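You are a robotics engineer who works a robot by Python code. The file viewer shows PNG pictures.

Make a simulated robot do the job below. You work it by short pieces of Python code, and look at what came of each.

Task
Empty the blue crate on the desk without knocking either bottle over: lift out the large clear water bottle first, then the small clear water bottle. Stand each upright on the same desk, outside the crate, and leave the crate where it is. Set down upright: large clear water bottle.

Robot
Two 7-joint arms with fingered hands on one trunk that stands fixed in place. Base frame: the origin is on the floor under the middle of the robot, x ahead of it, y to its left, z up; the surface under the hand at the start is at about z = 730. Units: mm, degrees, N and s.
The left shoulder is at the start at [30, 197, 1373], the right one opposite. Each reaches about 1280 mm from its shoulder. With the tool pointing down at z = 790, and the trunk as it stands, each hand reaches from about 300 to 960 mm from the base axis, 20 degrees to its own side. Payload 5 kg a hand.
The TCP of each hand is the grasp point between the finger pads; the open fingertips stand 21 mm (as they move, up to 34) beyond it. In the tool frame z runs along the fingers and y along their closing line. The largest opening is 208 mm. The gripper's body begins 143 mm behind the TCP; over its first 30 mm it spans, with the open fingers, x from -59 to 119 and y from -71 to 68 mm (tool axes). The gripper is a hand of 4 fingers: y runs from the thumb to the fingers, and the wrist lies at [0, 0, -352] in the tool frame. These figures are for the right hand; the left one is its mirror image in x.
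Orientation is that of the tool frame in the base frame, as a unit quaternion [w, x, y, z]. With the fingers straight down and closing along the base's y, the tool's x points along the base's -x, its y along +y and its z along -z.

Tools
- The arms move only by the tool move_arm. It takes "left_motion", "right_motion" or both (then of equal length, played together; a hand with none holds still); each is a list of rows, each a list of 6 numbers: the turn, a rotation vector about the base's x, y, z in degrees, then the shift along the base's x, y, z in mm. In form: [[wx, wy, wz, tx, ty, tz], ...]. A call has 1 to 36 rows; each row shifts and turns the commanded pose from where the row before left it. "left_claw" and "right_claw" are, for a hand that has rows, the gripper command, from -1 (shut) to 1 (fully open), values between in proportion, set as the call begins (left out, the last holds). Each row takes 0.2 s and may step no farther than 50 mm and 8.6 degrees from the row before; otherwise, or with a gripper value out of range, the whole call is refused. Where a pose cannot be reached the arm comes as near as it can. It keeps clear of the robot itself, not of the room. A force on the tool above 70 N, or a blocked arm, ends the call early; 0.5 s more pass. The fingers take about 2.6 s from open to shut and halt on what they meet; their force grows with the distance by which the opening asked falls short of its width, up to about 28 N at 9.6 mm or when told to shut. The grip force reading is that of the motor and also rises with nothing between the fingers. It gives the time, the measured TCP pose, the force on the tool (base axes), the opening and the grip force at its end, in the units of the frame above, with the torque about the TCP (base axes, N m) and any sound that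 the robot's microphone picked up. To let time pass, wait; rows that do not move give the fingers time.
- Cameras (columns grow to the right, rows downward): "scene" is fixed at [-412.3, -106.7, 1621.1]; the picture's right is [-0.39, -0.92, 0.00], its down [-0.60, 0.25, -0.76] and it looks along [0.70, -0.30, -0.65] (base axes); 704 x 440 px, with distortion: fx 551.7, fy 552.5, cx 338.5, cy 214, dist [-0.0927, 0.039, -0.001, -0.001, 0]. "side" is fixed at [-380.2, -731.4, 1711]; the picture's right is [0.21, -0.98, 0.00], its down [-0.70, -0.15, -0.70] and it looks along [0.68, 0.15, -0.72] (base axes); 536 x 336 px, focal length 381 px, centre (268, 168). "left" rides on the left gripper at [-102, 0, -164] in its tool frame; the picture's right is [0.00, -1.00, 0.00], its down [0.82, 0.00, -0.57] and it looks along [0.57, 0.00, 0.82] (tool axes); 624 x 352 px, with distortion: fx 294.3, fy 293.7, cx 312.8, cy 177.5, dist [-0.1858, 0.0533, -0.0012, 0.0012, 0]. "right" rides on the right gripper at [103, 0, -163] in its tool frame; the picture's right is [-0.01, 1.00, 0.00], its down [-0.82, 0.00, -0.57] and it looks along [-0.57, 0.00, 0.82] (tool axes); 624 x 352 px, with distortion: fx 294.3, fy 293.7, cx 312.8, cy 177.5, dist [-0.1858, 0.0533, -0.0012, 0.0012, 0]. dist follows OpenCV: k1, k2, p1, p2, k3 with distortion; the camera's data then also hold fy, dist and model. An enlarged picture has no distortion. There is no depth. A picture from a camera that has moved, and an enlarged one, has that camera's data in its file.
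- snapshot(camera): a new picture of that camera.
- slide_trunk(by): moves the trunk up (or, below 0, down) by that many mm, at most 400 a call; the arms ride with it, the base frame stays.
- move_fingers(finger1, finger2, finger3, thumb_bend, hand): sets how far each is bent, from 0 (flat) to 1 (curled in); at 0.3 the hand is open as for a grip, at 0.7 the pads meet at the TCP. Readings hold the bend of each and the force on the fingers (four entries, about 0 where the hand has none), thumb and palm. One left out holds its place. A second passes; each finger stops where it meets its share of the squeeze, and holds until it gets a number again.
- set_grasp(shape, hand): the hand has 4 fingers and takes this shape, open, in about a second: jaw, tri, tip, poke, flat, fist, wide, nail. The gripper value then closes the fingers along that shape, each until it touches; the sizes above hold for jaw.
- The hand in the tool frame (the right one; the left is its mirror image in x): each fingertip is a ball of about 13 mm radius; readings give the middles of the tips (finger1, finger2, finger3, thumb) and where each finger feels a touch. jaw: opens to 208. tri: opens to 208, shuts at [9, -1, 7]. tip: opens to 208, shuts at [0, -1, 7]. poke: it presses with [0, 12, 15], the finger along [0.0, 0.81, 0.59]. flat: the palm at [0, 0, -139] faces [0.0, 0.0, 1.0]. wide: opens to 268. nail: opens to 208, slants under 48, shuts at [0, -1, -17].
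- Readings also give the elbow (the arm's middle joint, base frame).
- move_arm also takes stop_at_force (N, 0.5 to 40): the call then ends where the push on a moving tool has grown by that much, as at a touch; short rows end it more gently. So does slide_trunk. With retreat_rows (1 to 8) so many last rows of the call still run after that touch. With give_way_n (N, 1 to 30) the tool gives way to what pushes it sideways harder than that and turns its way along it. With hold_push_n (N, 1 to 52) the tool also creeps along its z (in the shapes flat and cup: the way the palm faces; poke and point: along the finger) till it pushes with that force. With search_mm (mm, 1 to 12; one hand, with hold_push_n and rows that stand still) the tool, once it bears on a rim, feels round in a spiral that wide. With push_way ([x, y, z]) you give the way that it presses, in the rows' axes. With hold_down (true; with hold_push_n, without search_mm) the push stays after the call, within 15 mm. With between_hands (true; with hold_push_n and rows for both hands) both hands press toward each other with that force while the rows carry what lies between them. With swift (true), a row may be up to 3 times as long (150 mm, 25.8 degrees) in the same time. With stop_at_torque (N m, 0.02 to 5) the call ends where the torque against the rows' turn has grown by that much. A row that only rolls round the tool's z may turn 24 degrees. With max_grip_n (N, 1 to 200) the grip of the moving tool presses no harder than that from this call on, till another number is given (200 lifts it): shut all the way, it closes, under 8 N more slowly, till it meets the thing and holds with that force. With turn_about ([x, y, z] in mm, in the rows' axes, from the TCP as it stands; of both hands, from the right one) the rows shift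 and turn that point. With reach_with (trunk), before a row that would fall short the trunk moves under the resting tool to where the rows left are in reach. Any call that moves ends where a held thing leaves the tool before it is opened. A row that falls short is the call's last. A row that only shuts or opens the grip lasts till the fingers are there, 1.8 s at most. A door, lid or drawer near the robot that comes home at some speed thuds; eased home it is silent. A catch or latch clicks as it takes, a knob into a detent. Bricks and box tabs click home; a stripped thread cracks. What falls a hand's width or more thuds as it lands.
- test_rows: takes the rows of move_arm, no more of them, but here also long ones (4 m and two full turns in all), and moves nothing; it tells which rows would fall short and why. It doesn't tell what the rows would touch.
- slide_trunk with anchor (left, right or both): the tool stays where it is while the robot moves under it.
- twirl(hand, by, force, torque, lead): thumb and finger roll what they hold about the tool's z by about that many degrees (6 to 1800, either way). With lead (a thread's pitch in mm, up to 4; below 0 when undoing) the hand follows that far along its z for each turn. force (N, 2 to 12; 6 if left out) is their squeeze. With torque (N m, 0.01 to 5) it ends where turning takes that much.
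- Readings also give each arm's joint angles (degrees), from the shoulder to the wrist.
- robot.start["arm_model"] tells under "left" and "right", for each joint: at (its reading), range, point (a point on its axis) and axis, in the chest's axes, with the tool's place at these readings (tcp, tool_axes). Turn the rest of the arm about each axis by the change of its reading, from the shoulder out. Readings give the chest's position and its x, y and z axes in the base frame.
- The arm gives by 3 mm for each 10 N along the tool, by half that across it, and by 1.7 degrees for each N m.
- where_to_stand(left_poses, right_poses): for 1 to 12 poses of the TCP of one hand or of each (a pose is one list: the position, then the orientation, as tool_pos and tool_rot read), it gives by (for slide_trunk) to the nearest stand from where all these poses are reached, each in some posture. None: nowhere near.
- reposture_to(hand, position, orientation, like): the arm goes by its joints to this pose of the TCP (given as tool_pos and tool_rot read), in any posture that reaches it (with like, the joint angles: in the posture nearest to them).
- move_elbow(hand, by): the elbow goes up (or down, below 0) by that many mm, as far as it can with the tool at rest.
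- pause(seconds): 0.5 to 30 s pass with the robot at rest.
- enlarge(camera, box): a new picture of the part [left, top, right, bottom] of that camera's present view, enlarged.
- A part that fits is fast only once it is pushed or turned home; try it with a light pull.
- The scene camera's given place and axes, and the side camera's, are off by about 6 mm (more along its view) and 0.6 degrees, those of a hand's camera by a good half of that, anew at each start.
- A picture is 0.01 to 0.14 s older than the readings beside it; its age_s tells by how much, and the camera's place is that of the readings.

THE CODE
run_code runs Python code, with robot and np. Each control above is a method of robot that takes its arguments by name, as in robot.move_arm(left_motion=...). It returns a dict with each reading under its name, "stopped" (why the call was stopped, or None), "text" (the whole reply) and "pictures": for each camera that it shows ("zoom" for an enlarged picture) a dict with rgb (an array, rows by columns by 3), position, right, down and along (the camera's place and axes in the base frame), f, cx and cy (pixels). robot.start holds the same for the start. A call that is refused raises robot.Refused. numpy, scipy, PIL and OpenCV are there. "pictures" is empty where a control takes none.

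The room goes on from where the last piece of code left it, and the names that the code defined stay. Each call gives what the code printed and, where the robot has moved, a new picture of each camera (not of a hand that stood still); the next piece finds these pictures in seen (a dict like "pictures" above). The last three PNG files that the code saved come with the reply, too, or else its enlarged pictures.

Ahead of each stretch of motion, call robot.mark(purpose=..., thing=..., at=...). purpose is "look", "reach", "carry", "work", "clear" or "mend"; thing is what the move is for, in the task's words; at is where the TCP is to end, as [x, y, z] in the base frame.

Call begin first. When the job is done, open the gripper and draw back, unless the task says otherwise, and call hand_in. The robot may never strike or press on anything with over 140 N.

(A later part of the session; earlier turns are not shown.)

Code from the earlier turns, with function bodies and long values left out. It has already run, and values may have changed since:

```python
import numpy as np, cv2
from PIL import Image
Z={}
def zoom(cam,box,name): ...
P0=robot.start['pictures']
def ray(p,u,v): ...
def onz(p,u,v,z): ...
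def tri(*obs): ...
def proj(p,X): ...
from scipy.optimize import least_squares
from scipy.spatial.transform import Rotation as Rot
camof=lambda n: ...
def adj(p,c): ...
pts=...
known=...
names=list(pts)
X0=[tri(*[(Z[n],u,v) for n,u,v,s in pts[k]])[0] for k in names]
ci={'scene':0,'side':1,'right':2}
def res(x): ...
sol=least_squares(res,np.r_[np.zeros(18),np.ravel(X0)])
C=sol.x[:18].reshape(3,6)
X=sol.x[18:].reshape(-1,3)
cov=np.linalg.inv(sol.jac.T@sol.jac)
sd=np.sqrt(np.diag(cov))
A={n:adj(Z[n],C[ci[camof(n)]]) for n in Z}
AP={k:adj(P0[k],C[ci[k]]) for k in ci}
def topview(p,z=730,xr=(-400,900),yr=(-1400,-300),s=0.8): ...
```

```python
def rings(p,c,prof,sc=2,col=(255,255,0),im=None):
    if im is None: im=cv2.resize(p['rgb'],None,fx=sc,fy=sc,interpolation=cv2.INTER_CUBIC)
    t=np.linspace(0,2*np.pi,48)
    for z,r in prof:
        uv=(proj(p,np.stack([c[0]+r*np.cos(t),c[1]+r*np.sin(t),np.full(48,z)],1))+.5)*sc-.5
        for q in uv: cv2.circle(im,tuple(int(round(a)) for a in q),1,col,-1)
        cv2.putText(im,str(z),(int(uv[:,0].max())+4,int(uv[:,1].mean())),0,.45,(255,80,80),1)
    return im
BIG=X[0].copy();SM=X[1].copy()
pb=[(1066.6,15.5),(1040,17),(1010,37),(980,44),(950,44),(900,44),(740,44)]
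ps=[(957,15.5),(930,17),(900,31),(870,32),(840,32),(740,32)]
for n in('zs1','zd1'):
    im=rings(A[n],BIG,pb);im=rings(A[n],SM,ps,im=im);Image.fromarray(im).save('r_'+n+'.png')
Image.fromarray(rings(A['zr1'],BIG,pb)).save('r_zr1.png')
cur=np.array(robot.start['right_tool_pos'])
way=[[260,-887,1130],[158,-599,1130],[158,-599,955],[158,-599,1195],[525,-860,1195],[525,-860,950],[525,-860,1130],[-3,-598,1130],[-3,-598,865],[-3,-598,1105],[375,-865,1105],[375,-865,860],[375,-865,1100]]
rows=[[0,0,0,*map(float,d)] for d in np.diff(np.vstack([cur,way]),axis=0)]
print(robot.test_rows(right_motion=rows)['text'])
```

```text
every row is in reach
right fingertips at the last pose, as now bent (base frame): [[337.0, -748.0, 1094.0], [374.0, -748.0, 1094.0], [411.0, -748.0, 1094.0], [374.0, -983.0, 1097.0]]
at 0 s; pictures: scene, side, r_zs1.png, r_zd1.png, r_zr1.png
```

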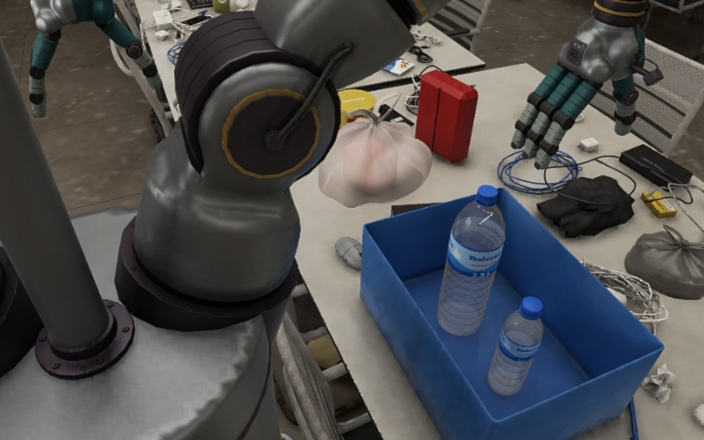

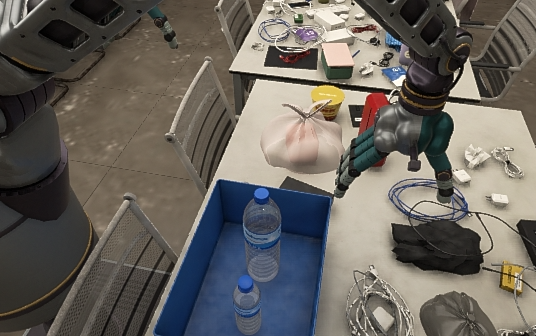

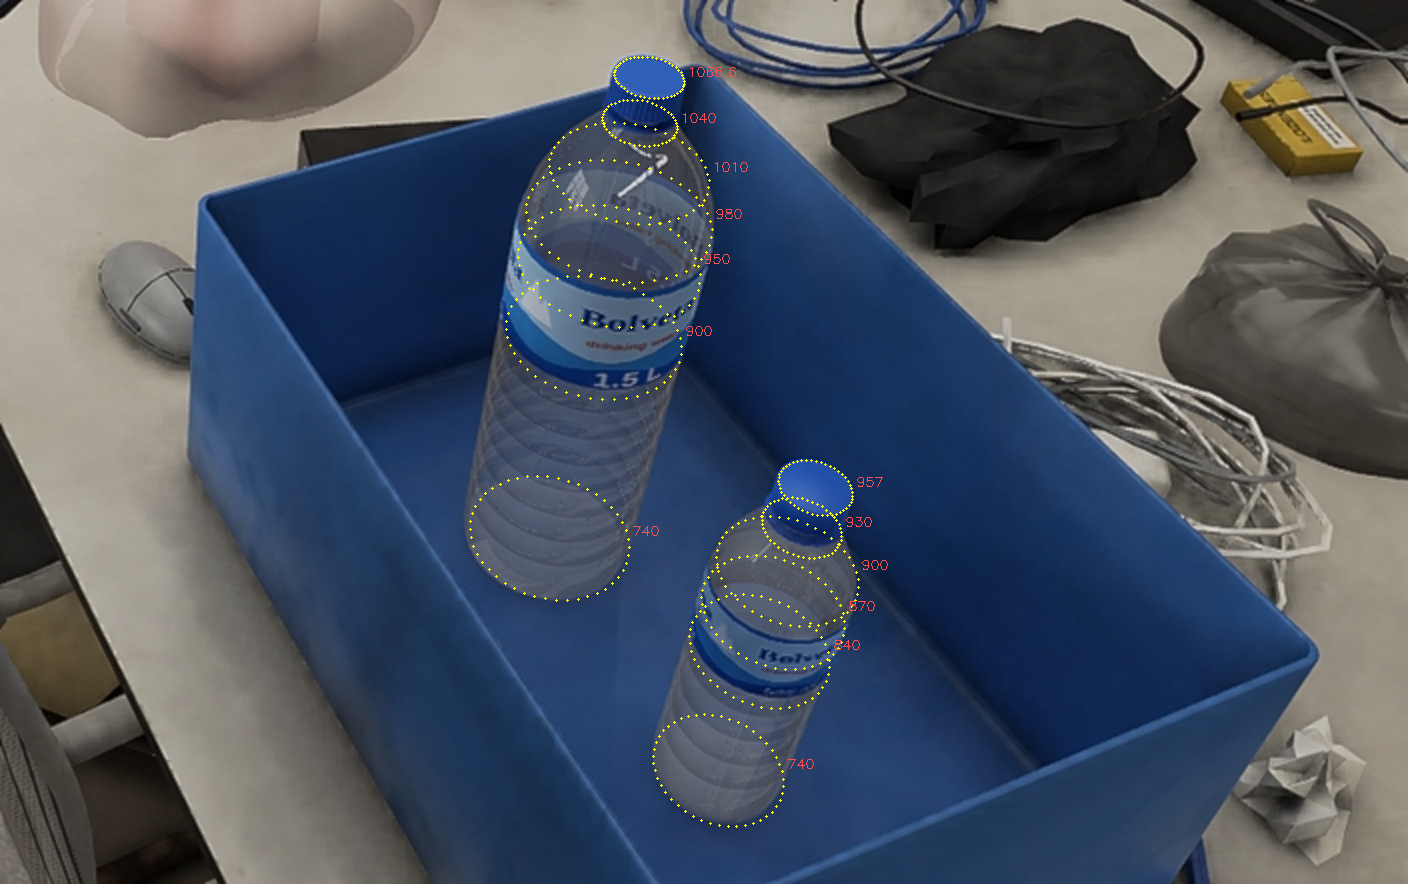

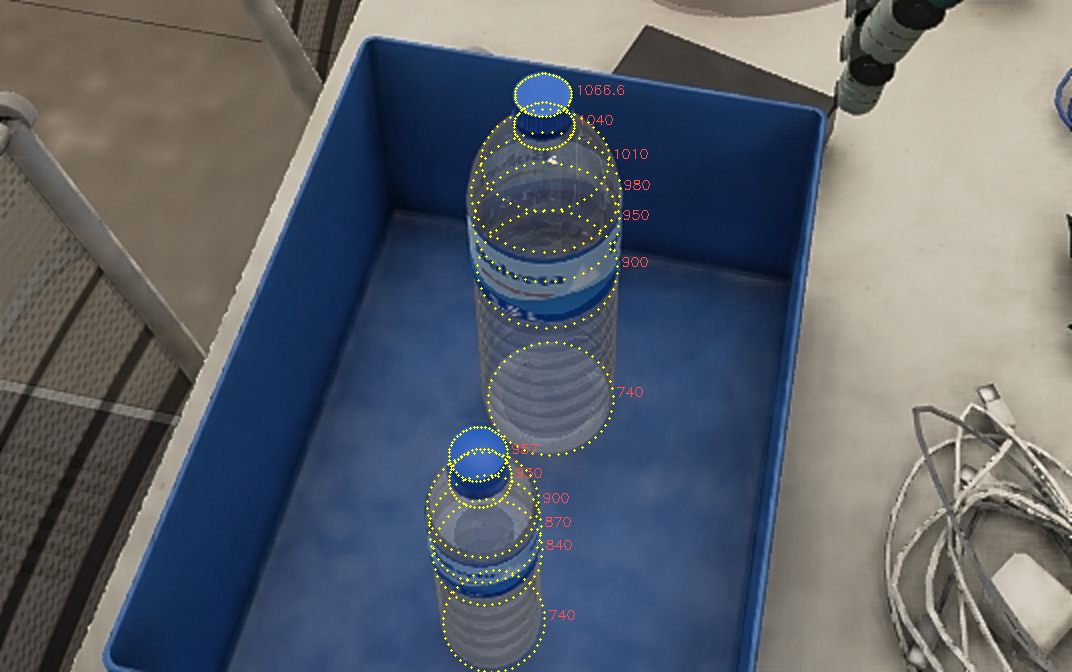

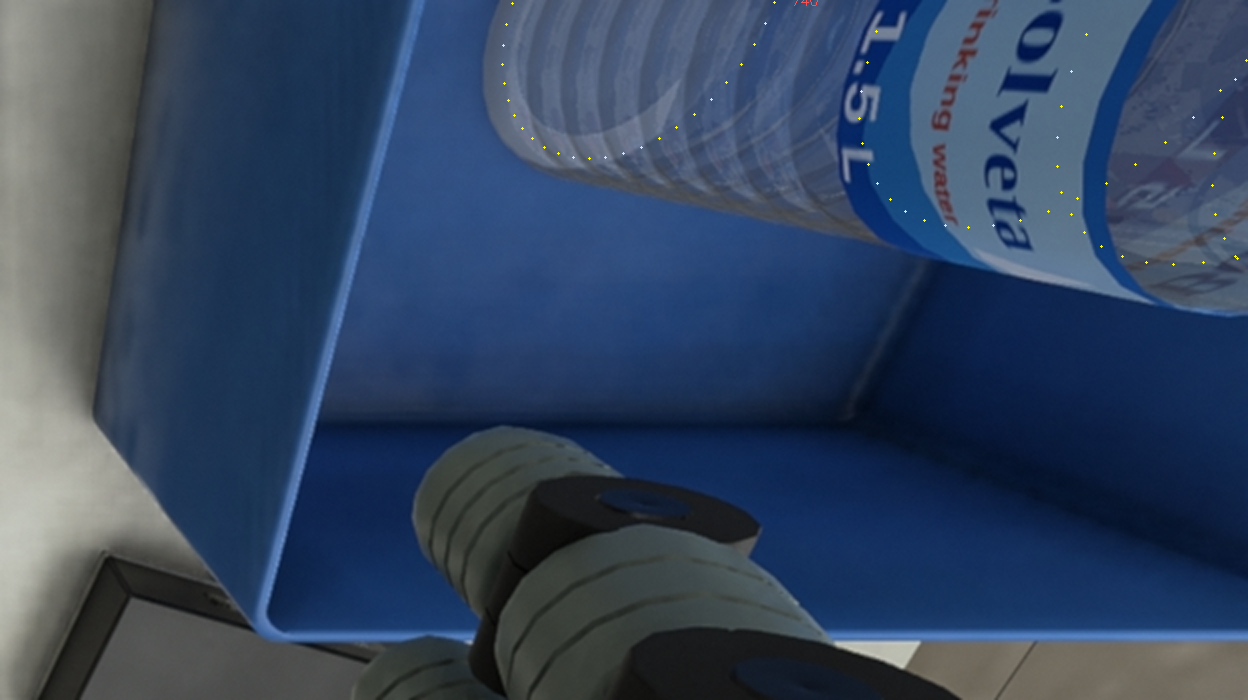

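```python
cmd=np.array(robot.start['right_tool_pos'],float)
def path(pts,vmax=45,acc=14,r=60):
    # rounded polyline from the commanded pose, eased at both ends -> rows
    P=[cmd.copy()]+[np.array(p,float) for p in pts];S=[P[0]]
    for i in range(1,len(P)-1):
        a,b,c=P[i-1],P[i],P[i+1];ri=r[i-1] if hasattr(r,'__len__') else r
        la,lc=np.linalg.norm(b-a),np.linalg.norm(c-b)
        p0=b+(a-b)/la*min(ri,la*(1 if i==1 else .5));p1=b+(c-b)/lc*min(ri,lc*(1 if i==len(P)-2 else .5))
        for t in np.linspace(0,1,20):S.append((1-t)**2*p0+2*t*(1-t)*b+t*t*p1)
    S.append(P[-1]);S=np.array(S)
    s=np.r_[0,np.cumsum(np.linalg.norm(np.diff(S,axis=0),axis=1))];L=s[-1]
    n=1
    while True:
        v=np.array([min(vmax,acc*(i+1),acc*(n-i)) for i in range(n)],float)
        if v.sum()>=L:break
        n+=1
    q=np.r_[0,np.cumsum(v*L/v.sum())]
    W=np.stack([np.interp(q,s,S[:,k]) for k in range(3)],1)
    return [[0,0,0,*map(float,d)] for d in np.diff(W,axis=0)],W
def show(r):
    for k in('stopped','clock','right_tool_pos','right_tool_rot','right_ft_force','right_torque','right_finger_gap','right_grasp_force','right_bend','right_finger forces','right_fingertips','right_joint angles','right_elbow','chest position'):print(k,r.get(k))
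    ex=[l for l in r['text'].split('\n') if not l.startswith(('left_','right_','chest','clock','trunk')) or 'touch' in l]
    print(ex)
def go(pts,still=0,vmax=45,acc=14,r=60,**kw):
    global cmd,last
    rows,W=path(pts,vmax,acc,r);rows+=[[0]*6]*still
    last=robot.move_arm(right_motion=rows,**kw)
    cmd=W[-1].copy() if not last['stopped'] else np.array(last['right_tool_pos'],float)
    show(last);return last
print(path([[250,-860,1125],[161,-599,1125]],r=80)[1].round())
robot.mark(purpose='reach',thing='large clear water bottle',at=[161,-599,953])
go([[250,-860,1125],[161,-599,1125]],r=80,right_claw=0.45)
```

```text
[[ 260. -888. 1043.]
 [ 259. -883. 1056.]
 [ 254. -871. 1080.]
 [ 244. -843. 1109.]
 [ 231. -804. 1124.]
 [ 217. -762. 1125.]
 [ 202. -720. 1125.]
 [ 188. -678. 1125.]
 [ 174. -638. 1125.]
 [ 165. -612. 1125.]
 [ 161. -599. 1125.]]
stopped None
clock 3.2
right_tool_pos [160.9, -594.9, 1128.2]
right_tool_rot [-0.001, 0.0, 1.0, 0.0]
right_ft_force [0.1, 0.3, 0.3]
right_torque [0.01, -0.05, -0.01]
right_finger_gap 151.7
right_grasp_force 0.1
right_bend [0.41, 0.41, 0.41, 0.41]
right_finger forces [0.1, 0.0, 0.0, 0.1, 0.1, 0.0]
right_fingertips [[36.1, 87.8, 9.2], [-0.2, 87.8, 9.3], [-37.7, 87.8, 9.5], [-0.2, -90.2, 6.2]]
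right_joint angles [105.5, -8.5, 33.4, 135.3, -2.8, 32.7, -159.5]
right_elbow [61.1, -336.9, 1830.9]
chest position [4.3, -1.7, 1371.9]
["right joints allow a turn about the tool's z of: [340.0, -20.0]"]
at 3 s; pictures: scene, right, side
```

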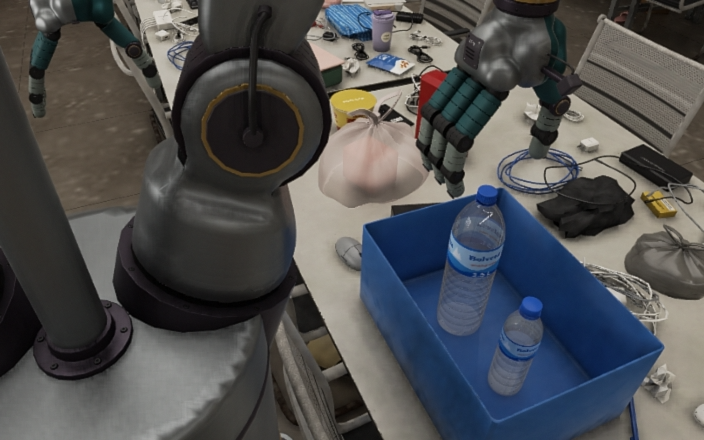

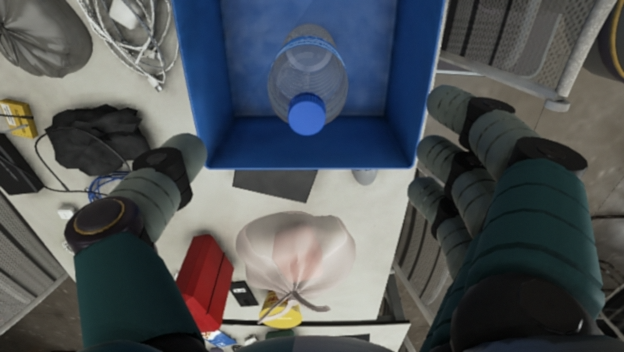

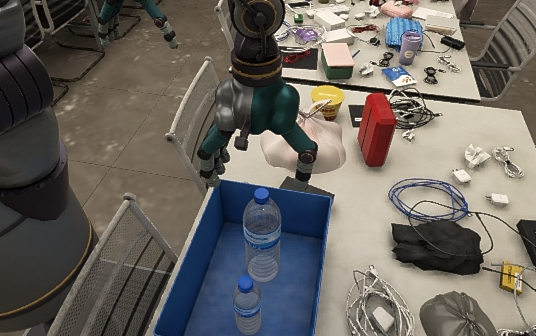

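```python
print({a:b for a,b in seen['right'].items() if a!='rgb'})
zoom('right',[250,10,370,150],'zr3')
zoom('right',[170,60,450,220],'zr4')
zoom('scene',[400,90,590,230],'zs6')
```

```text
{'position': array([  58.6, -596.7, 1292.2]), 'right': array([7.5e-03, 1.0e+00, 9.0e-04]), 'down': array([ 0.8215, -0.0067,  0.5703]), 'along': array([ 0.5703, -0.0036, -0.8215]), 'f': 294.3, 'cx': 312.8, 'cy': 177.5, 'fy': 293.7, 'dist': array([-0.1858,  0.0533, -0.0012,  0.0012,  0.    ]), 'model': 'radial', 'age_s': 0.092}
zr3 {'position': array([  58.6, -596.7, 1292.2]), 'right': array([7.5e-03, 1.0e+00, 9.0e-04]), 'down': array([ 0.8215, -0.0067,  0.5703]), 'along': array([ 0.5703, -0.0036, -0.8215]), 'f': 676.1, 'cx': 319.5, 'cy': 413.6, 'age_s': 0.092, 'rgb': (350, 624, 3)}
zr4 {'position': array([  58.6, -596.7, 1292.2]), 'right': array([7.5e-03, 1.0e+00, 9.0e-04]), 'down': array([ 0.8215, -0.0067,  0.5703]), 'along': array([ 0.5703, -0.0036, -0.8215]), 'f': 599.2, 'cx': 319.5, 'cy': 258.5, 'age_s': 0.092, 'rgb': (350, 624, 3)}
zs6 {'position': array([-412.3, -106.7, 1621.1]), 'right': array([-0.3908, -0.9205,  0.    ]), 'down': array([-0.5992,  0.2544, -0.7591]), 'along': array([ 0.6987, -0.2967, -0.6509]), 'f': 1704.7, 'cx': -141.1, 'cy': 390.9, 'age_s': 0.063, 'rgb': (442, 704, 3)}
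at 3 s; pictures: zr3.png, zr4.png, zs6.png
```

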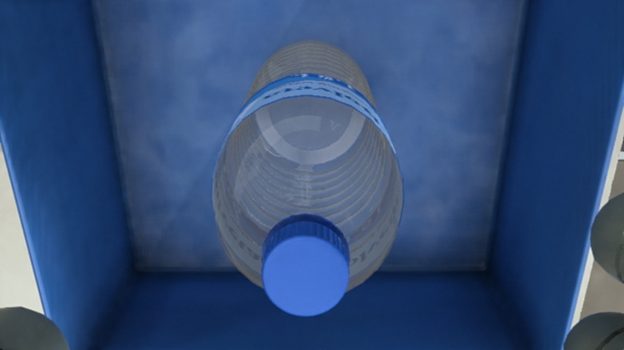

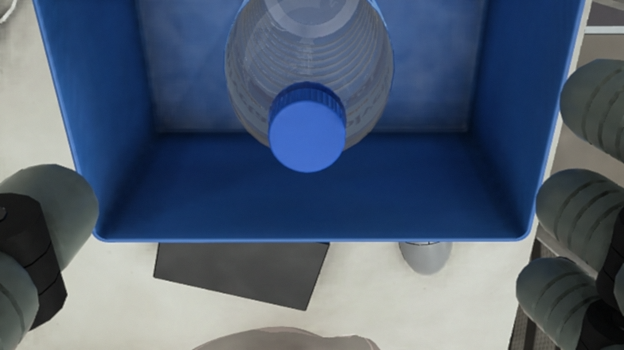

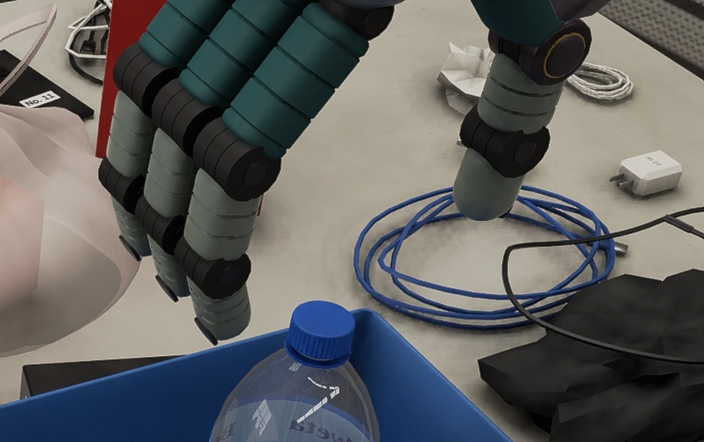

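```python
pts['bigcap'].append(('zr3',306,276,1.5))
pts['FL'].append(('zr4',526,238,2));pts['FR'].append(('zr4',97,239,2))
pts['boxc']=[('zr4',306,311,1.5),('zd1',324,13.5,1.2),('zs6',22,366,2.5)]
tp=np.array(last['right_tool_pos'])
known+=[(tp+np.array([-36.1,87.8,-9.2]),[('zs6',226,316,4)]),(tp+np.array([.2,-90.2,-6.2]),[('zs6',484,193,4)])]
def fit():
    global names,C,X,A
    names=list(pts)
    X0=[tri(*[(Z[n],u,v) for n,u,v,s in pts[k]])[0] for k in names]
    sol=least_squares(res,np.r_[np.zeros(18),np.ravel(X0)])
    C=sol.x[:18].reshape(3,6);X=sol.x[18:].reshape(-1,3)
    sd=np.sqrt(np.diag(np.linalg.inv(sol.jac.T@sol.jac)))
    print(C.round(2),sol.cost)
    for i,n in enumerate(names):print(n,X[i].round(1),sd[18+3*i:21+3*i].round(1))
    print(sol.fun[18:].round(1))
    A={n:adj(Z[n],C[ci[camof(n)]]) for n in Z}
fit()
BIG=X[0].copy();SM=X[1].copy()
h=BIG[2]
pb=[(round(h),15.5),(round(h-86),45),(round(h-116),45),(900,45),(740,44)]
Image.fromarray(rings(A['zr3'],BIG,pb)).save('r_zr3.png')
Image.fromarray(rings(A['zr1'],BIG,pb)).save('r_zr1.png')
Image.fromarray(rings(A['zs1'],BIG,pb)).save('r_zs1.png')
```

```text
[[ 9.41  4.27 -2.34  0.03 -0.33  0.51]
 [ 1.14 -0.35 -0.25  0.39 -0.07 -0.11]
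 [ 2.09  2.44  3.55  0.1  -0.05  0.1 ]] 13.059617685186776
bigcap [ 160.  -599.1 1065.3] [1.8 1.3 2. ]
smallcap [-6.000e-01 -5.975e+02  9.559e+02] [1.8 1.6 2.6]
FL [ 298.  -443.9  929.9] [2.9 1.7 3.4]
FR [ 293.9 -755.4  931.1] [1.9 1.6 2.1]
BL [-135.5 -440.5  929. ] [2.3 2.1 4. ]
clothA [ 371.6 -949.9  765.8] [3.1 2.2 4.1]
cabB [  251.8 -1181.4   789.4] [2.5 3.4 4.4]
cabG [  270.6 -1208.7   787.2] [2.7 3.7 4.5]
usb [ 229.4 -897.2  738.5] [3.5 2.4 8.1]
boxc [ 495.4 -609.9  773.6] [4.9 2.1 5.2]
[ 0.2  0.3  0.1 -0.4  0.1  0.  -0.1 -0.3 -0.   0.4  0.1  0.3  0.8 -0.4
  0.5 -0.1 -0.  -0.9 -0.5  0.7 -0.1  0.7  0.  -1.2 -0.2 -0.3 -0.   0.4
  0.1  0.8  0.3  0.5  0.2 -0.3 -0.6 -0.1 -0.6  0.3 -0.1  0.6 -0.3  0.2
 -0.2  0.2  0.  -0.   0.3  0.1  0.3  0.1  0.5 -0.3  0.5 -0.8  0.3  0.5
  0.8  0.4 -0.2  0.  -0.4 -0.4  0.1 -1.7  0.2  0.   0.2 -0.3 -0.8  0.4
 -0.8 -0.1]
at 3 s; pictures: r_zr3.png, r_zr1.png, r_zs1.png
```

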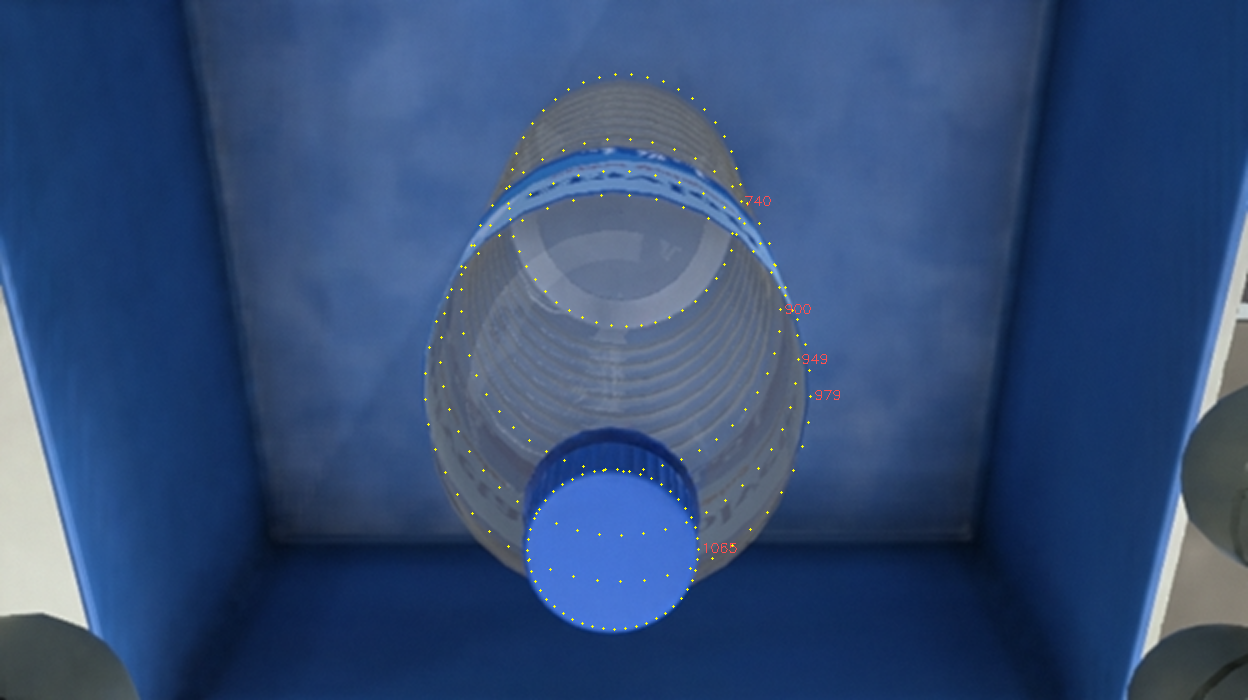

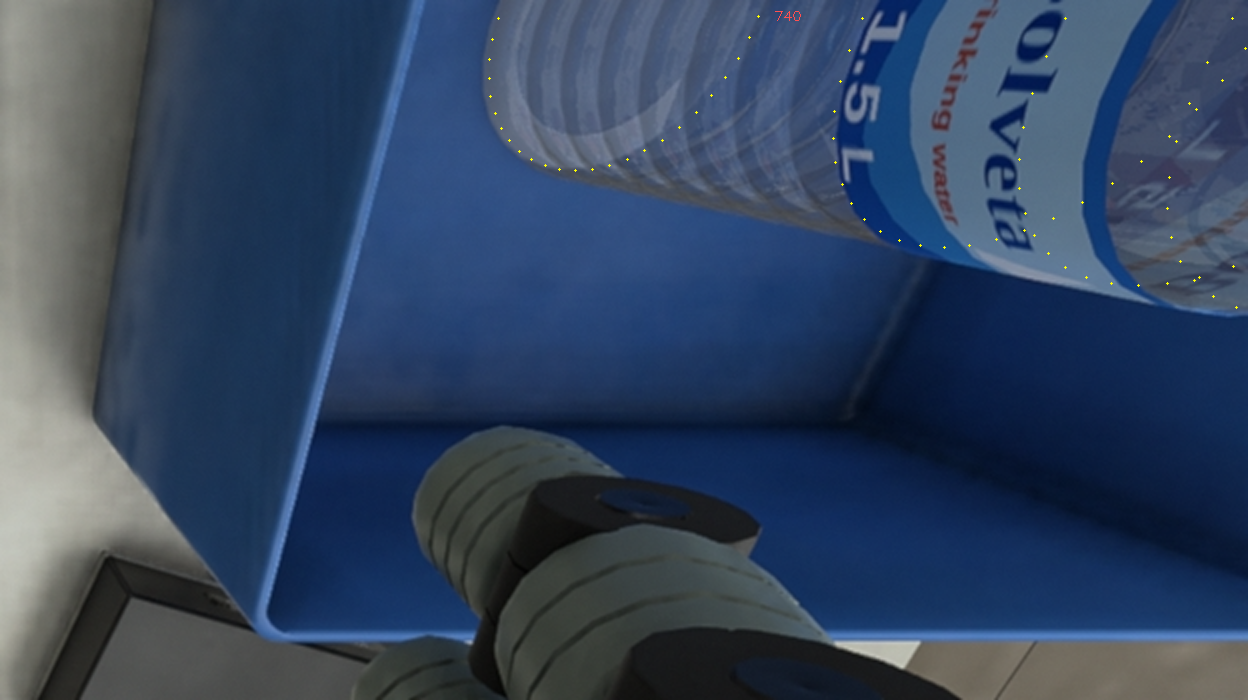

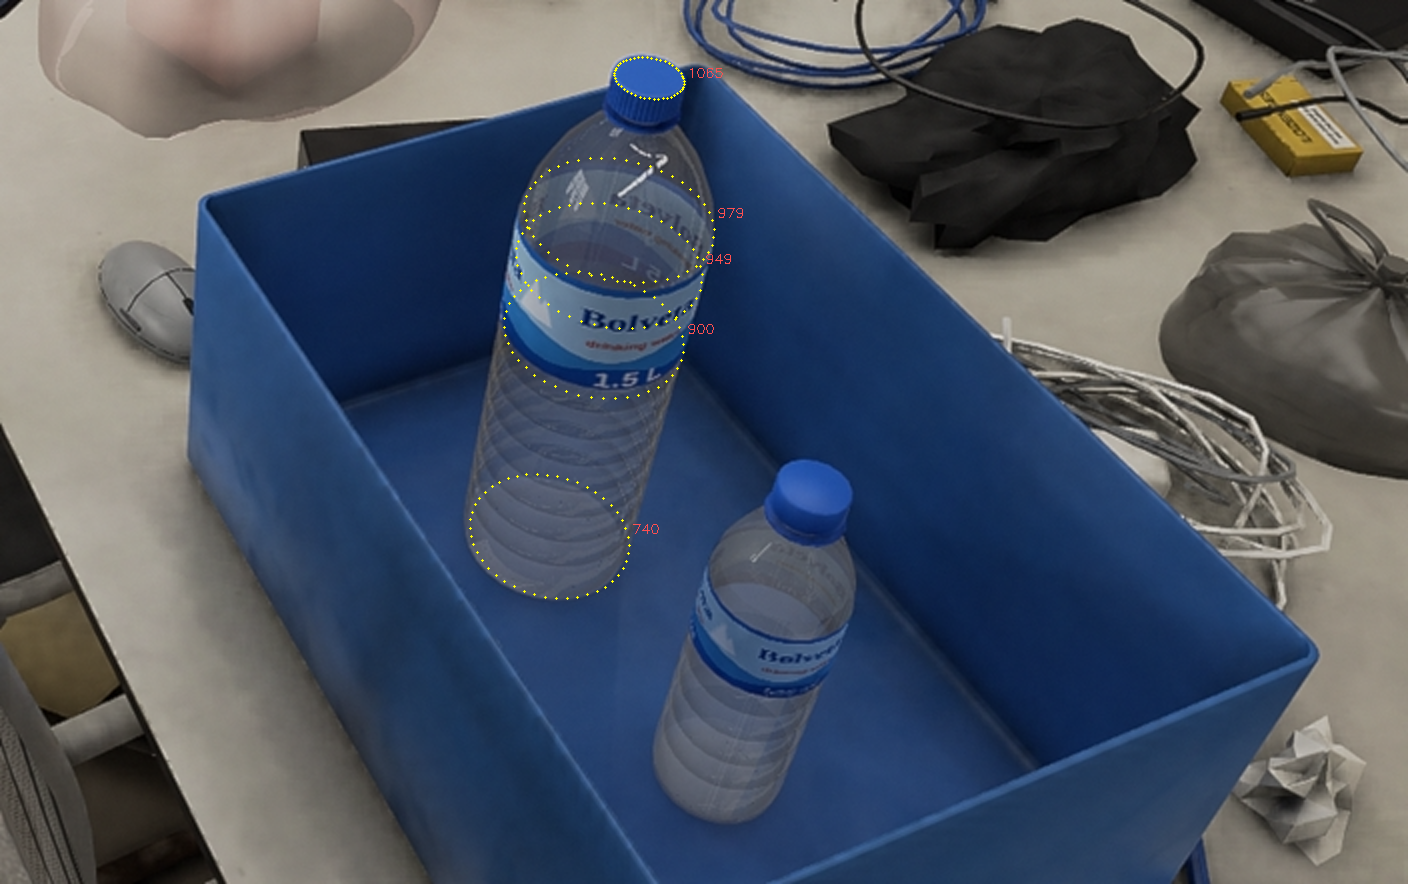

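```python
robot.mark(purpose='reach',thing='large clear water bottle',at=[161,-599,957])
go([[161,-599,957]],vmax=32,acc=11)
```

```text
stopped None
clock 5.8
right_tool_pos [160.6, -597.6, 959.3]
right_tool_rot [-0.002, 0.0, 1.0, 0.001]
right_ft_force [-0.6, 0.8, -0.2]
right_torque [0.0, -0.03, -0.01]
right_finger_gap 151.7
right_grasp_force 0.1
right_bend [0.41, 0.41, 0.41, 0.41]
right_finger forces [0.1, 0.1, 0.0, 0.0, 0.0, 0.0]
right_fingertips [[36.1, 87.8, 9.2], [-0.2, 87.8, 9.3], [-37.7, 87.8, 9.5], [-0.3, -91.4, 6.4]]
right_joint angles [93.2, 16.2, 23.2, 136.4, -53.9, 15.5, -111.0]
right_elbow [40.9, -513.6, 1732.7]
chest position [4.3, -3.1, 1369.8]
["right joints allow a turn about the tool's z of: [360.0, -80.0]"]
at 6 s; pictures: scene, right, side
```

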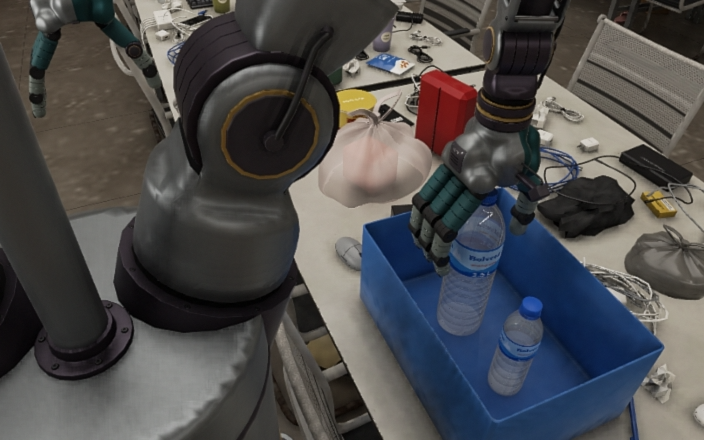

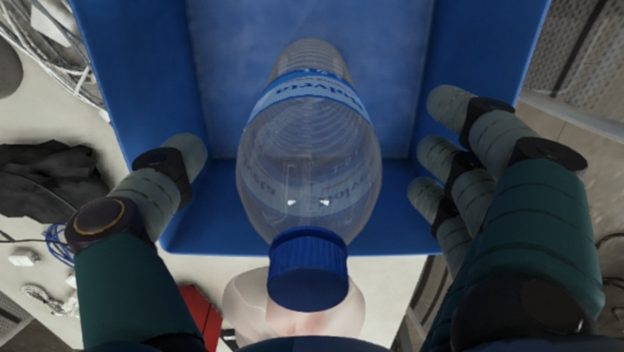

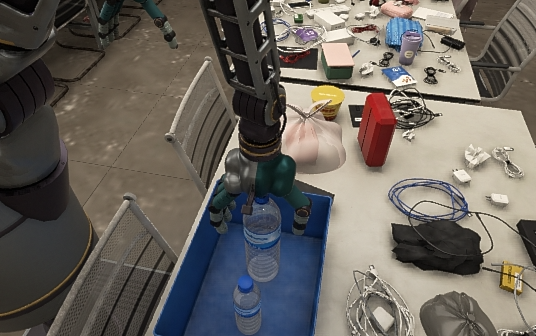

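```python
last=robot.move_arm(right_motion=[[0]*6],right_claw=-1);show(last)
print(last['text'])
```

```text
stopped None
clock 9.3
right_tool_pos [160.4, -597.8, 959.3]
right_tool_rot [-0.002, 0.0, 1.0, 0.001]
right_ft_force [-0.1, -0.3, 0.3]
right_torque [0.02, -0.02, 0.0]
right_finger_gap 82.2
right_grasp_force 0.1
right_bend [0.59, 0.54, 0.59, 0.51]
right_finger forces [0.1, 0.3, 0.0, 0.0, 0.4, 0.0]
right_fingertips [[37.2, 42.4, 8.9], [-0.1, 53.8, 8.9], [-36.8, 42.2, 9.3], [0.2, -64.5, 5.6]]
right_joint angles [93.1, 16.2, 23.1, 136.4, -54.0, 15.4, -110.9]
right_elbow [40.9, -513.6, 1732.7]
chest position [4.3, -3.2, 1369.8]
["right joints allow a turn about the tool's z of: [360.0, -80.0]"]
clock: 9.3
left_tool_pos: [752.1, -28.1, 1073.4]
left_tool_rot: [-0.002, 0.0, 1.0, 0.001]
left_ft_force: [0.1, 0.4, 0.5]
left_mean force: [0.01, -0.06, 0.09]
left_torque: [0.03, 0.0, 0.01]
left_finger_gap: 207.9
left_grasp_force: 0.1
left_shape: jaw
left_bend: [0.3, 0.3, 0.3, 0.3]
left_finger forces: [0.1, 0.1, 0.0, 0.0, 0.0, 0.1]
left_fingertips: [[-36.9, 117.6, 7.7], [0.4, 117.0, 8.6], [37.4, 117.4, 7.4], [0.5, -119.3, 6.2]]
left_joint angles: [-23.7, 53.3, -9.7, 81.2, -14.3, 52.9, 116.8]
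left_elbow: [403.0, 136.4, 1659.5]
right_tool_pos: [160.4, -597.8, 959.3]
right_tool_rot: [-0.002, 0.0, 1.0, 0.001]
right_ft_force: [-0.1, -0.3, 0.3]
right_mean force: [0.08, -0.05, 0.13]
right_torque: [0.02, -0.02, 0.0]
right_finger_gap: 82.2
right_grasp_force: 0.1
right_shape: jaw
right_bend: [0.59, 0.54, 0.59, 0.51]
right_finger forces: [0.1, 0.3, 0.0, 0.0, 0.4, 0.0]
right_fingertips: [[37.2, 42.4, 8.9], [-0.1, 53.8, 8.9], [-36.8, 42.2, 9.3], [0.2, -64.5, 5.6]]
right_joint angles: [93.1, 16.2, 23.1, 136.4, -54.0, 15.4, -110.9]
right_elbow: [40.9, -513.6, 1732.7]
right joints allow a turn about the tool's z of: [360.0, -80.0]
trunk travel left (down, up): [-225.0, 265.0]
chest position: [4.3, -3.2, 1369.8]
chest axes: [[1.0, 0.0, -0.0029], [0.0, 1.0, 0.0023], [0.0029, -0.0023, 1.0]]
at 9 s; pictures: scene, right, side
```

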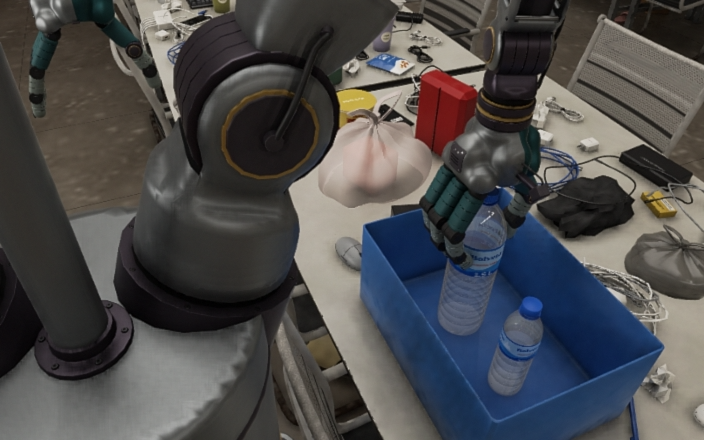

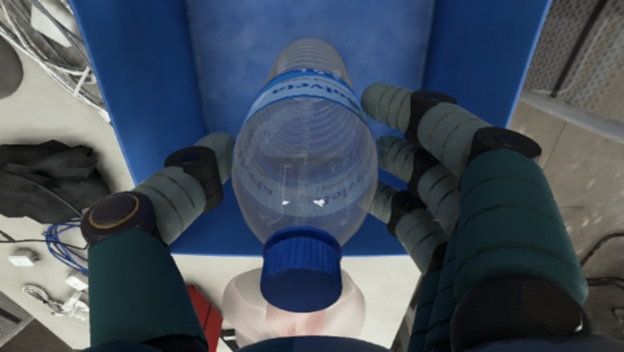

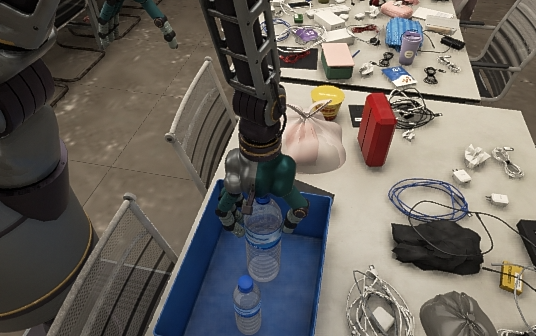

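```python
last=robot.move_arm(right_motion=[[0]*6]*4,right_claw=-1);show(last)
```

```text
stopped None
clock 10.6
right_tool_pos [160.4, -597.8, 959.1]
right_tool_rot [-0.002, 0.0, 1.0, 0.001]
right_ft_force [-0.4, -0.5, 0.2]
right_torque [0.0, 0.02, 0.03]
right_finger_gap 72.7
right_grasp_force 28.1
right_bend [0.61, 0.56, 0.62, 0.52]
right_finger forces [7.4, 8.2, 7.0, 0.0, 24.5, 0.0]
right_fingertips [[37.3, 36.3, 7.9], [0.3, 50.4, 8.1], [-37.7, 33.9, 8.5], [0.3, -60.6, 5.5]]
right_joint angles [93.1, 16.2, 23.1, 136.4, -54.0, 15.4, -110.9]
right_elbow [40.9, -513.6, 1732.7]
chest position [4.3, -3.2, 1369.8]
['right_touch: [[28.8, 29.8, 8.1], [0.7, 38.9, 7.8], [-28.5, 28.0, 8.0], [1.2, -47.9, 5.3]]', "right joints allow a turn about the tool's z of: [360.0, -80.0]"]
at 11 s; pictures: scene, right, side
```

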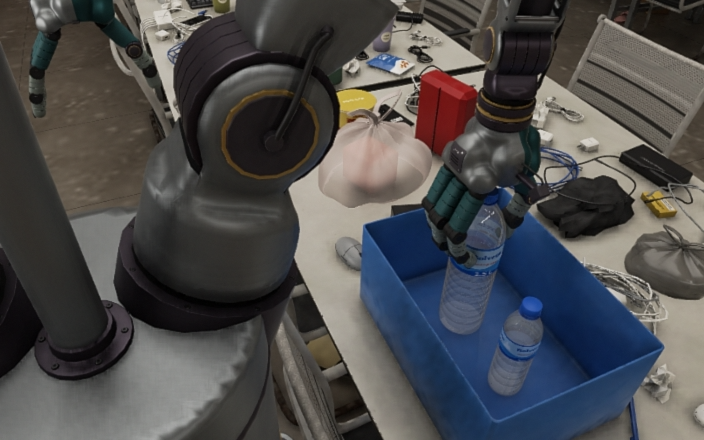

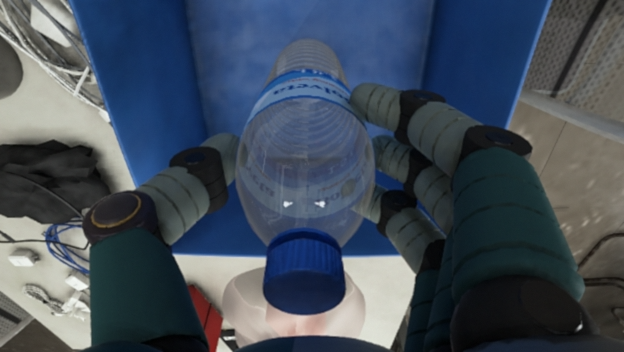

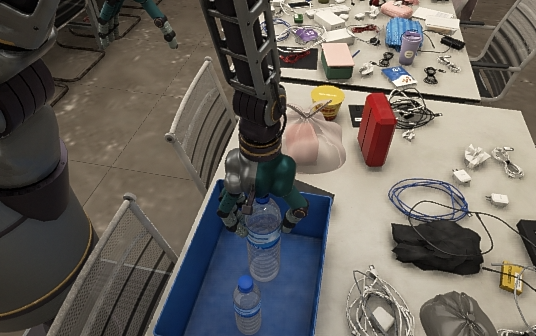

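```python
way=[[161,-599,1197],[525,-855,1197],[525,-855,950]]
print(robot.test_rows(right_motion=[[0,0,0,*map(float,d)] for d in np.diff(np.vstack([cmd,way]),axis=0)])['text'])
robot.mark(purpose='carry',thing='large clear water bottle',at=[525,-855,953])
go([[161,-599,1197]],vmax=32,acc=8)
```

```text
every row is in reach
right fingertips at the last pose, as now bent (base frame): [[487.0, -818.0, 945.0], [524.0, -804.0, 945.0], [561.0, -820.0, 945.0], [523.0, -914.0, 948.0]]
stopped None
clock 13.3
right_tool_pos [160.2, -598.7, 1199.5]
right_tool_rot [-0.001, 0.0, 1.0, 0.001]
right_ft_force [-0.3, 0.8, 0.4]
right_torque [0.0, 0.02, 0.01]
right_finger_gap 71.1
right_grasp_force 28.7
right_bend [0.62, 0.56, 0.63, 0.53]
right_finger forces [8.4, 7.7, 9.3, 0.1, 21.3, 0.1]
right_fingertips [[37.3, 35.3, 7.9], [1.0, 49.5, 8.4], [-36.5, 33.3, 7.0], [0.1, -59.2, 5.6]]
right_joint angles [100.1, -15.9, 26.5, 131.6, 2.0, 43.4, -164.5]
right_elbow [64.5, -274.7, 1844.3]
chest position [3.8, -2.9, 1370.5]
['right_touch: [[27.7, 28.1, 8.4], [-1.7, 37.5, 7.7], [-29.1, 27.6, 6.3], [2.7, -46.5, 5.3]]', "right joints allow a turn about the tool's z of: [350.0, -10.0]"]
at 13 s; pictures: scene, right, side
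```

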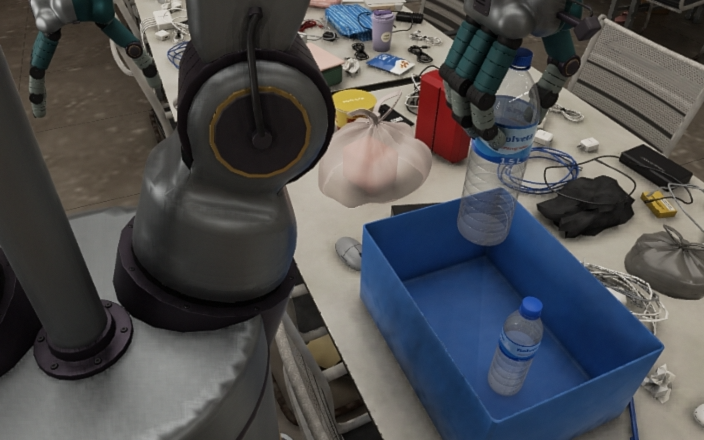

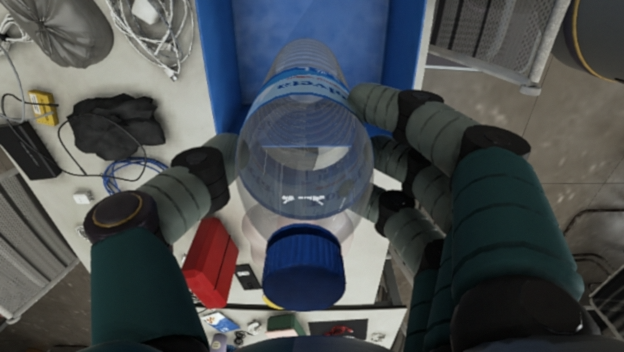

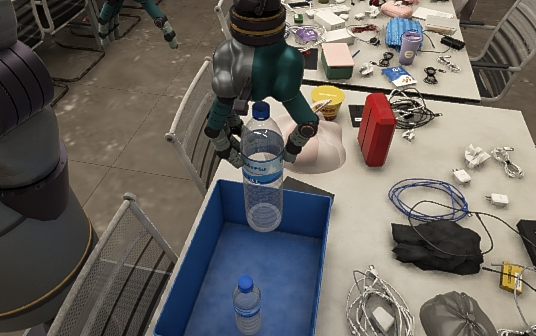

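```python
zoom('scene',[430,35,570,255],'zs7')
zoom('side',[215,90,315,240],'zd8')
zoom('right',[200,20,420,330],'zr5')
for n in('zs7','zd8','zr5'):A[n]=adj(Z[n],C[ci[camof(n)]])
c=[160.2,-603]
pb=[(1304,15.5),(1218,44),(1140,44),(979,43)]
for n in('zs7','zd8','zr5'):Image.fromarray(rings(A[n],c,pb,sc=2)).save('r_'+n+'.png')
```

```text
zs7 {'position': array([-412.3, -106.7, 1621.1]), 'right': array([-0.3908, -0.9205,  0.    ]), 'down': array([-0.5992,  0.2544, -0.7591]), 'along': array([ 0.6987, -0.2967, -0.6509]), 'f': 1084.0, 'cx': 28.5, 'cy': 359.3, 'age_s': 0.08, 'rgb': (442, 704, 3)}
zd8 {'position': array([-380.2, -731.4, 1711. ]), 'right': array([ 0.2085, -0.978 ,  0.    ]), 'down': array([-0.6998, -0.1492, -0.6986]), 'along': array([ 0.6832,  0.1457, -0.7155]), 'f': 852.4, 'cx': 274.7, 'cy': 174.7, 'age_s': 0.087, 'rgb': (336, 536, 3)}
zr5 {'position': array([  56.9, -599.7, 1361.9]), 'right': array([4.6e-03, 1.0e+00, 9.0e-04]), 'down': array([ 0.8219, -0.0043,  0.5696]), 'along': array([ 0.5696, -0.0018, -0.8219]), 'f': 304.9, 'cx': 315.6, 'cy': 177.6, 'age_s': 0.077, 'rgb': (350, 624, 3)}
at 13 s; pictures: r_zs7.png, r_zd8.png, r_zr5.png
```

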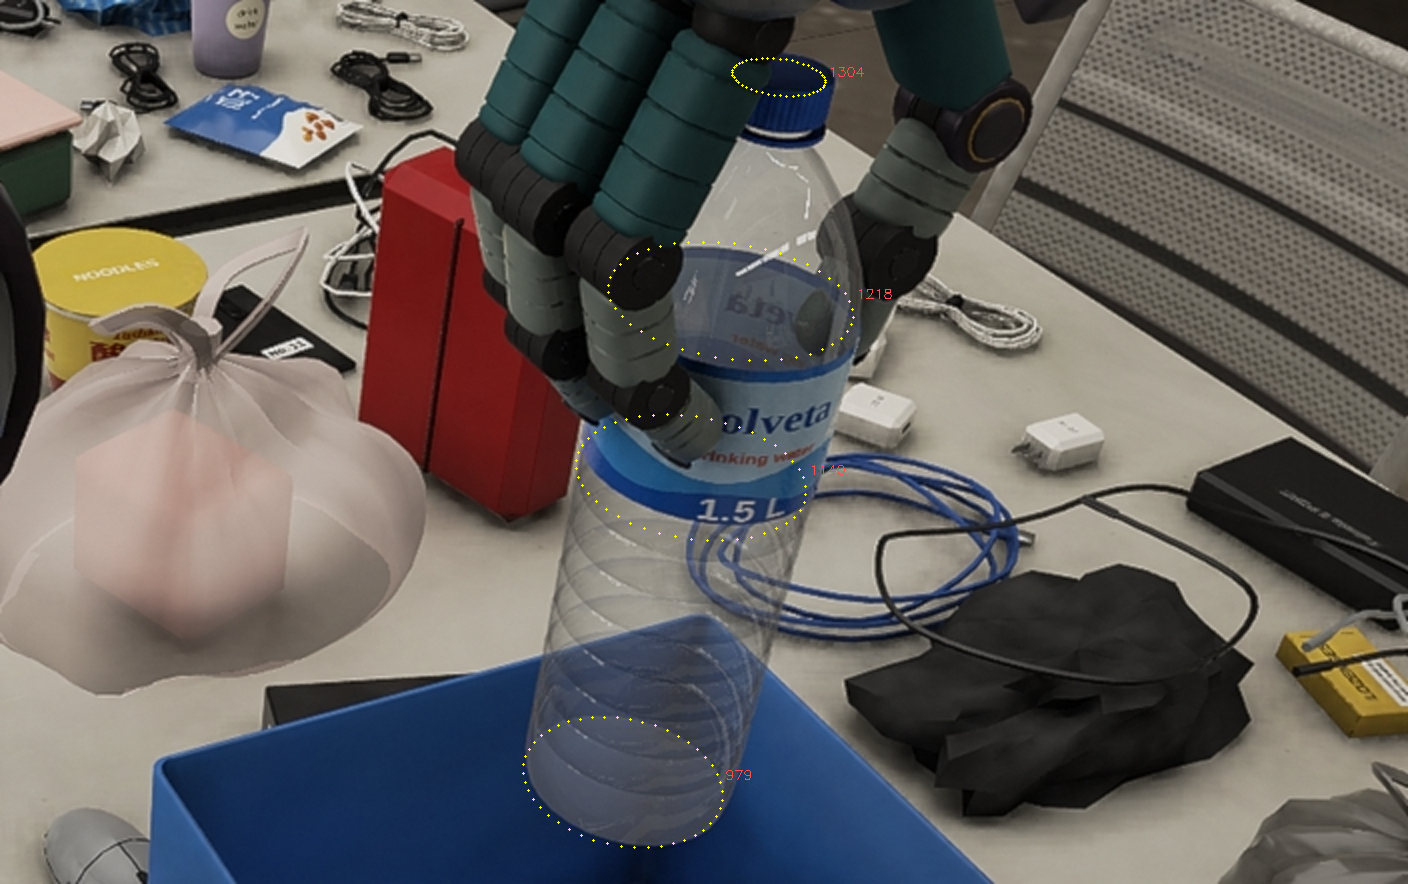

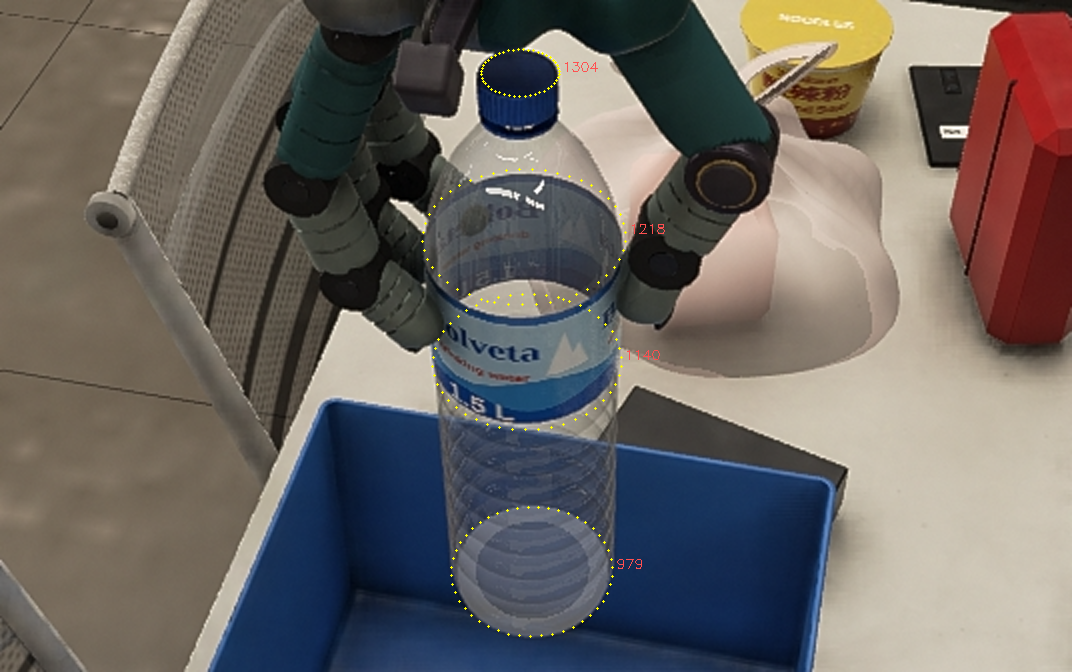

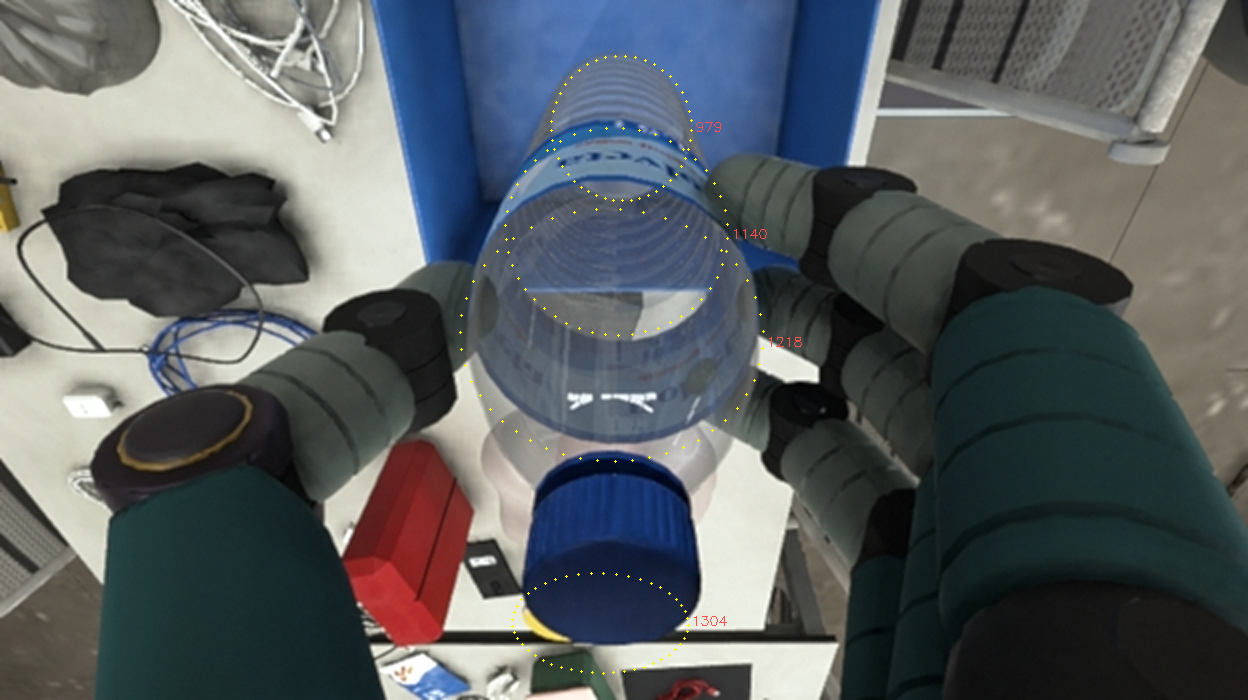

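```python
robot.mark(purpose='carry',thing='large clear water bottle',at=[520,-855,953])
go([[520,-855,1197],[520,-855,970]],vmax=42,acc=9,r=100)
```

```text
stopped None
clock 18.3
right_tool_pos [519.3, -854.3, 971.7]
right_tool_rot [-0.002, 0.0, 1.0, 0.001]
right_ft_force [0.2, 0.1, -0.5]
right_torque [0.04, 0.0, 0.02]
right_finger_gap 69.9
right_grasp_force 27.9
right_bend [0.62, 0.57, 0.63, 0.53]
right_finger forces [8.8, 7.5, 9.5, 0.0, 21.0, 0.1]
right_fingertips [[36.6, 34.0, 8.9], [1.1, 48.1, 7.4], [-37.0, 31.7, 8.5], [-0.1, -57.8, 4.5]]
right_joint angles [69.9, 48.7, 33.6, 67.0, -44.4, 60.1, -119.7]
right_elbow [185.1, -627.0, 1523.0]
chest position [5.7, -4.4, 1372.4]
['right_touch: [[29.2, 26.7, 8.0], [-1.3, 37.6, 8.0], [-29.2, 27.5, 9.0], [2.8, -47.7, 5.1]]', "right joints allow a turn about the tool's z of: [340.0, -60.0]"]
at 18 s; pictures: scene, right, side
```

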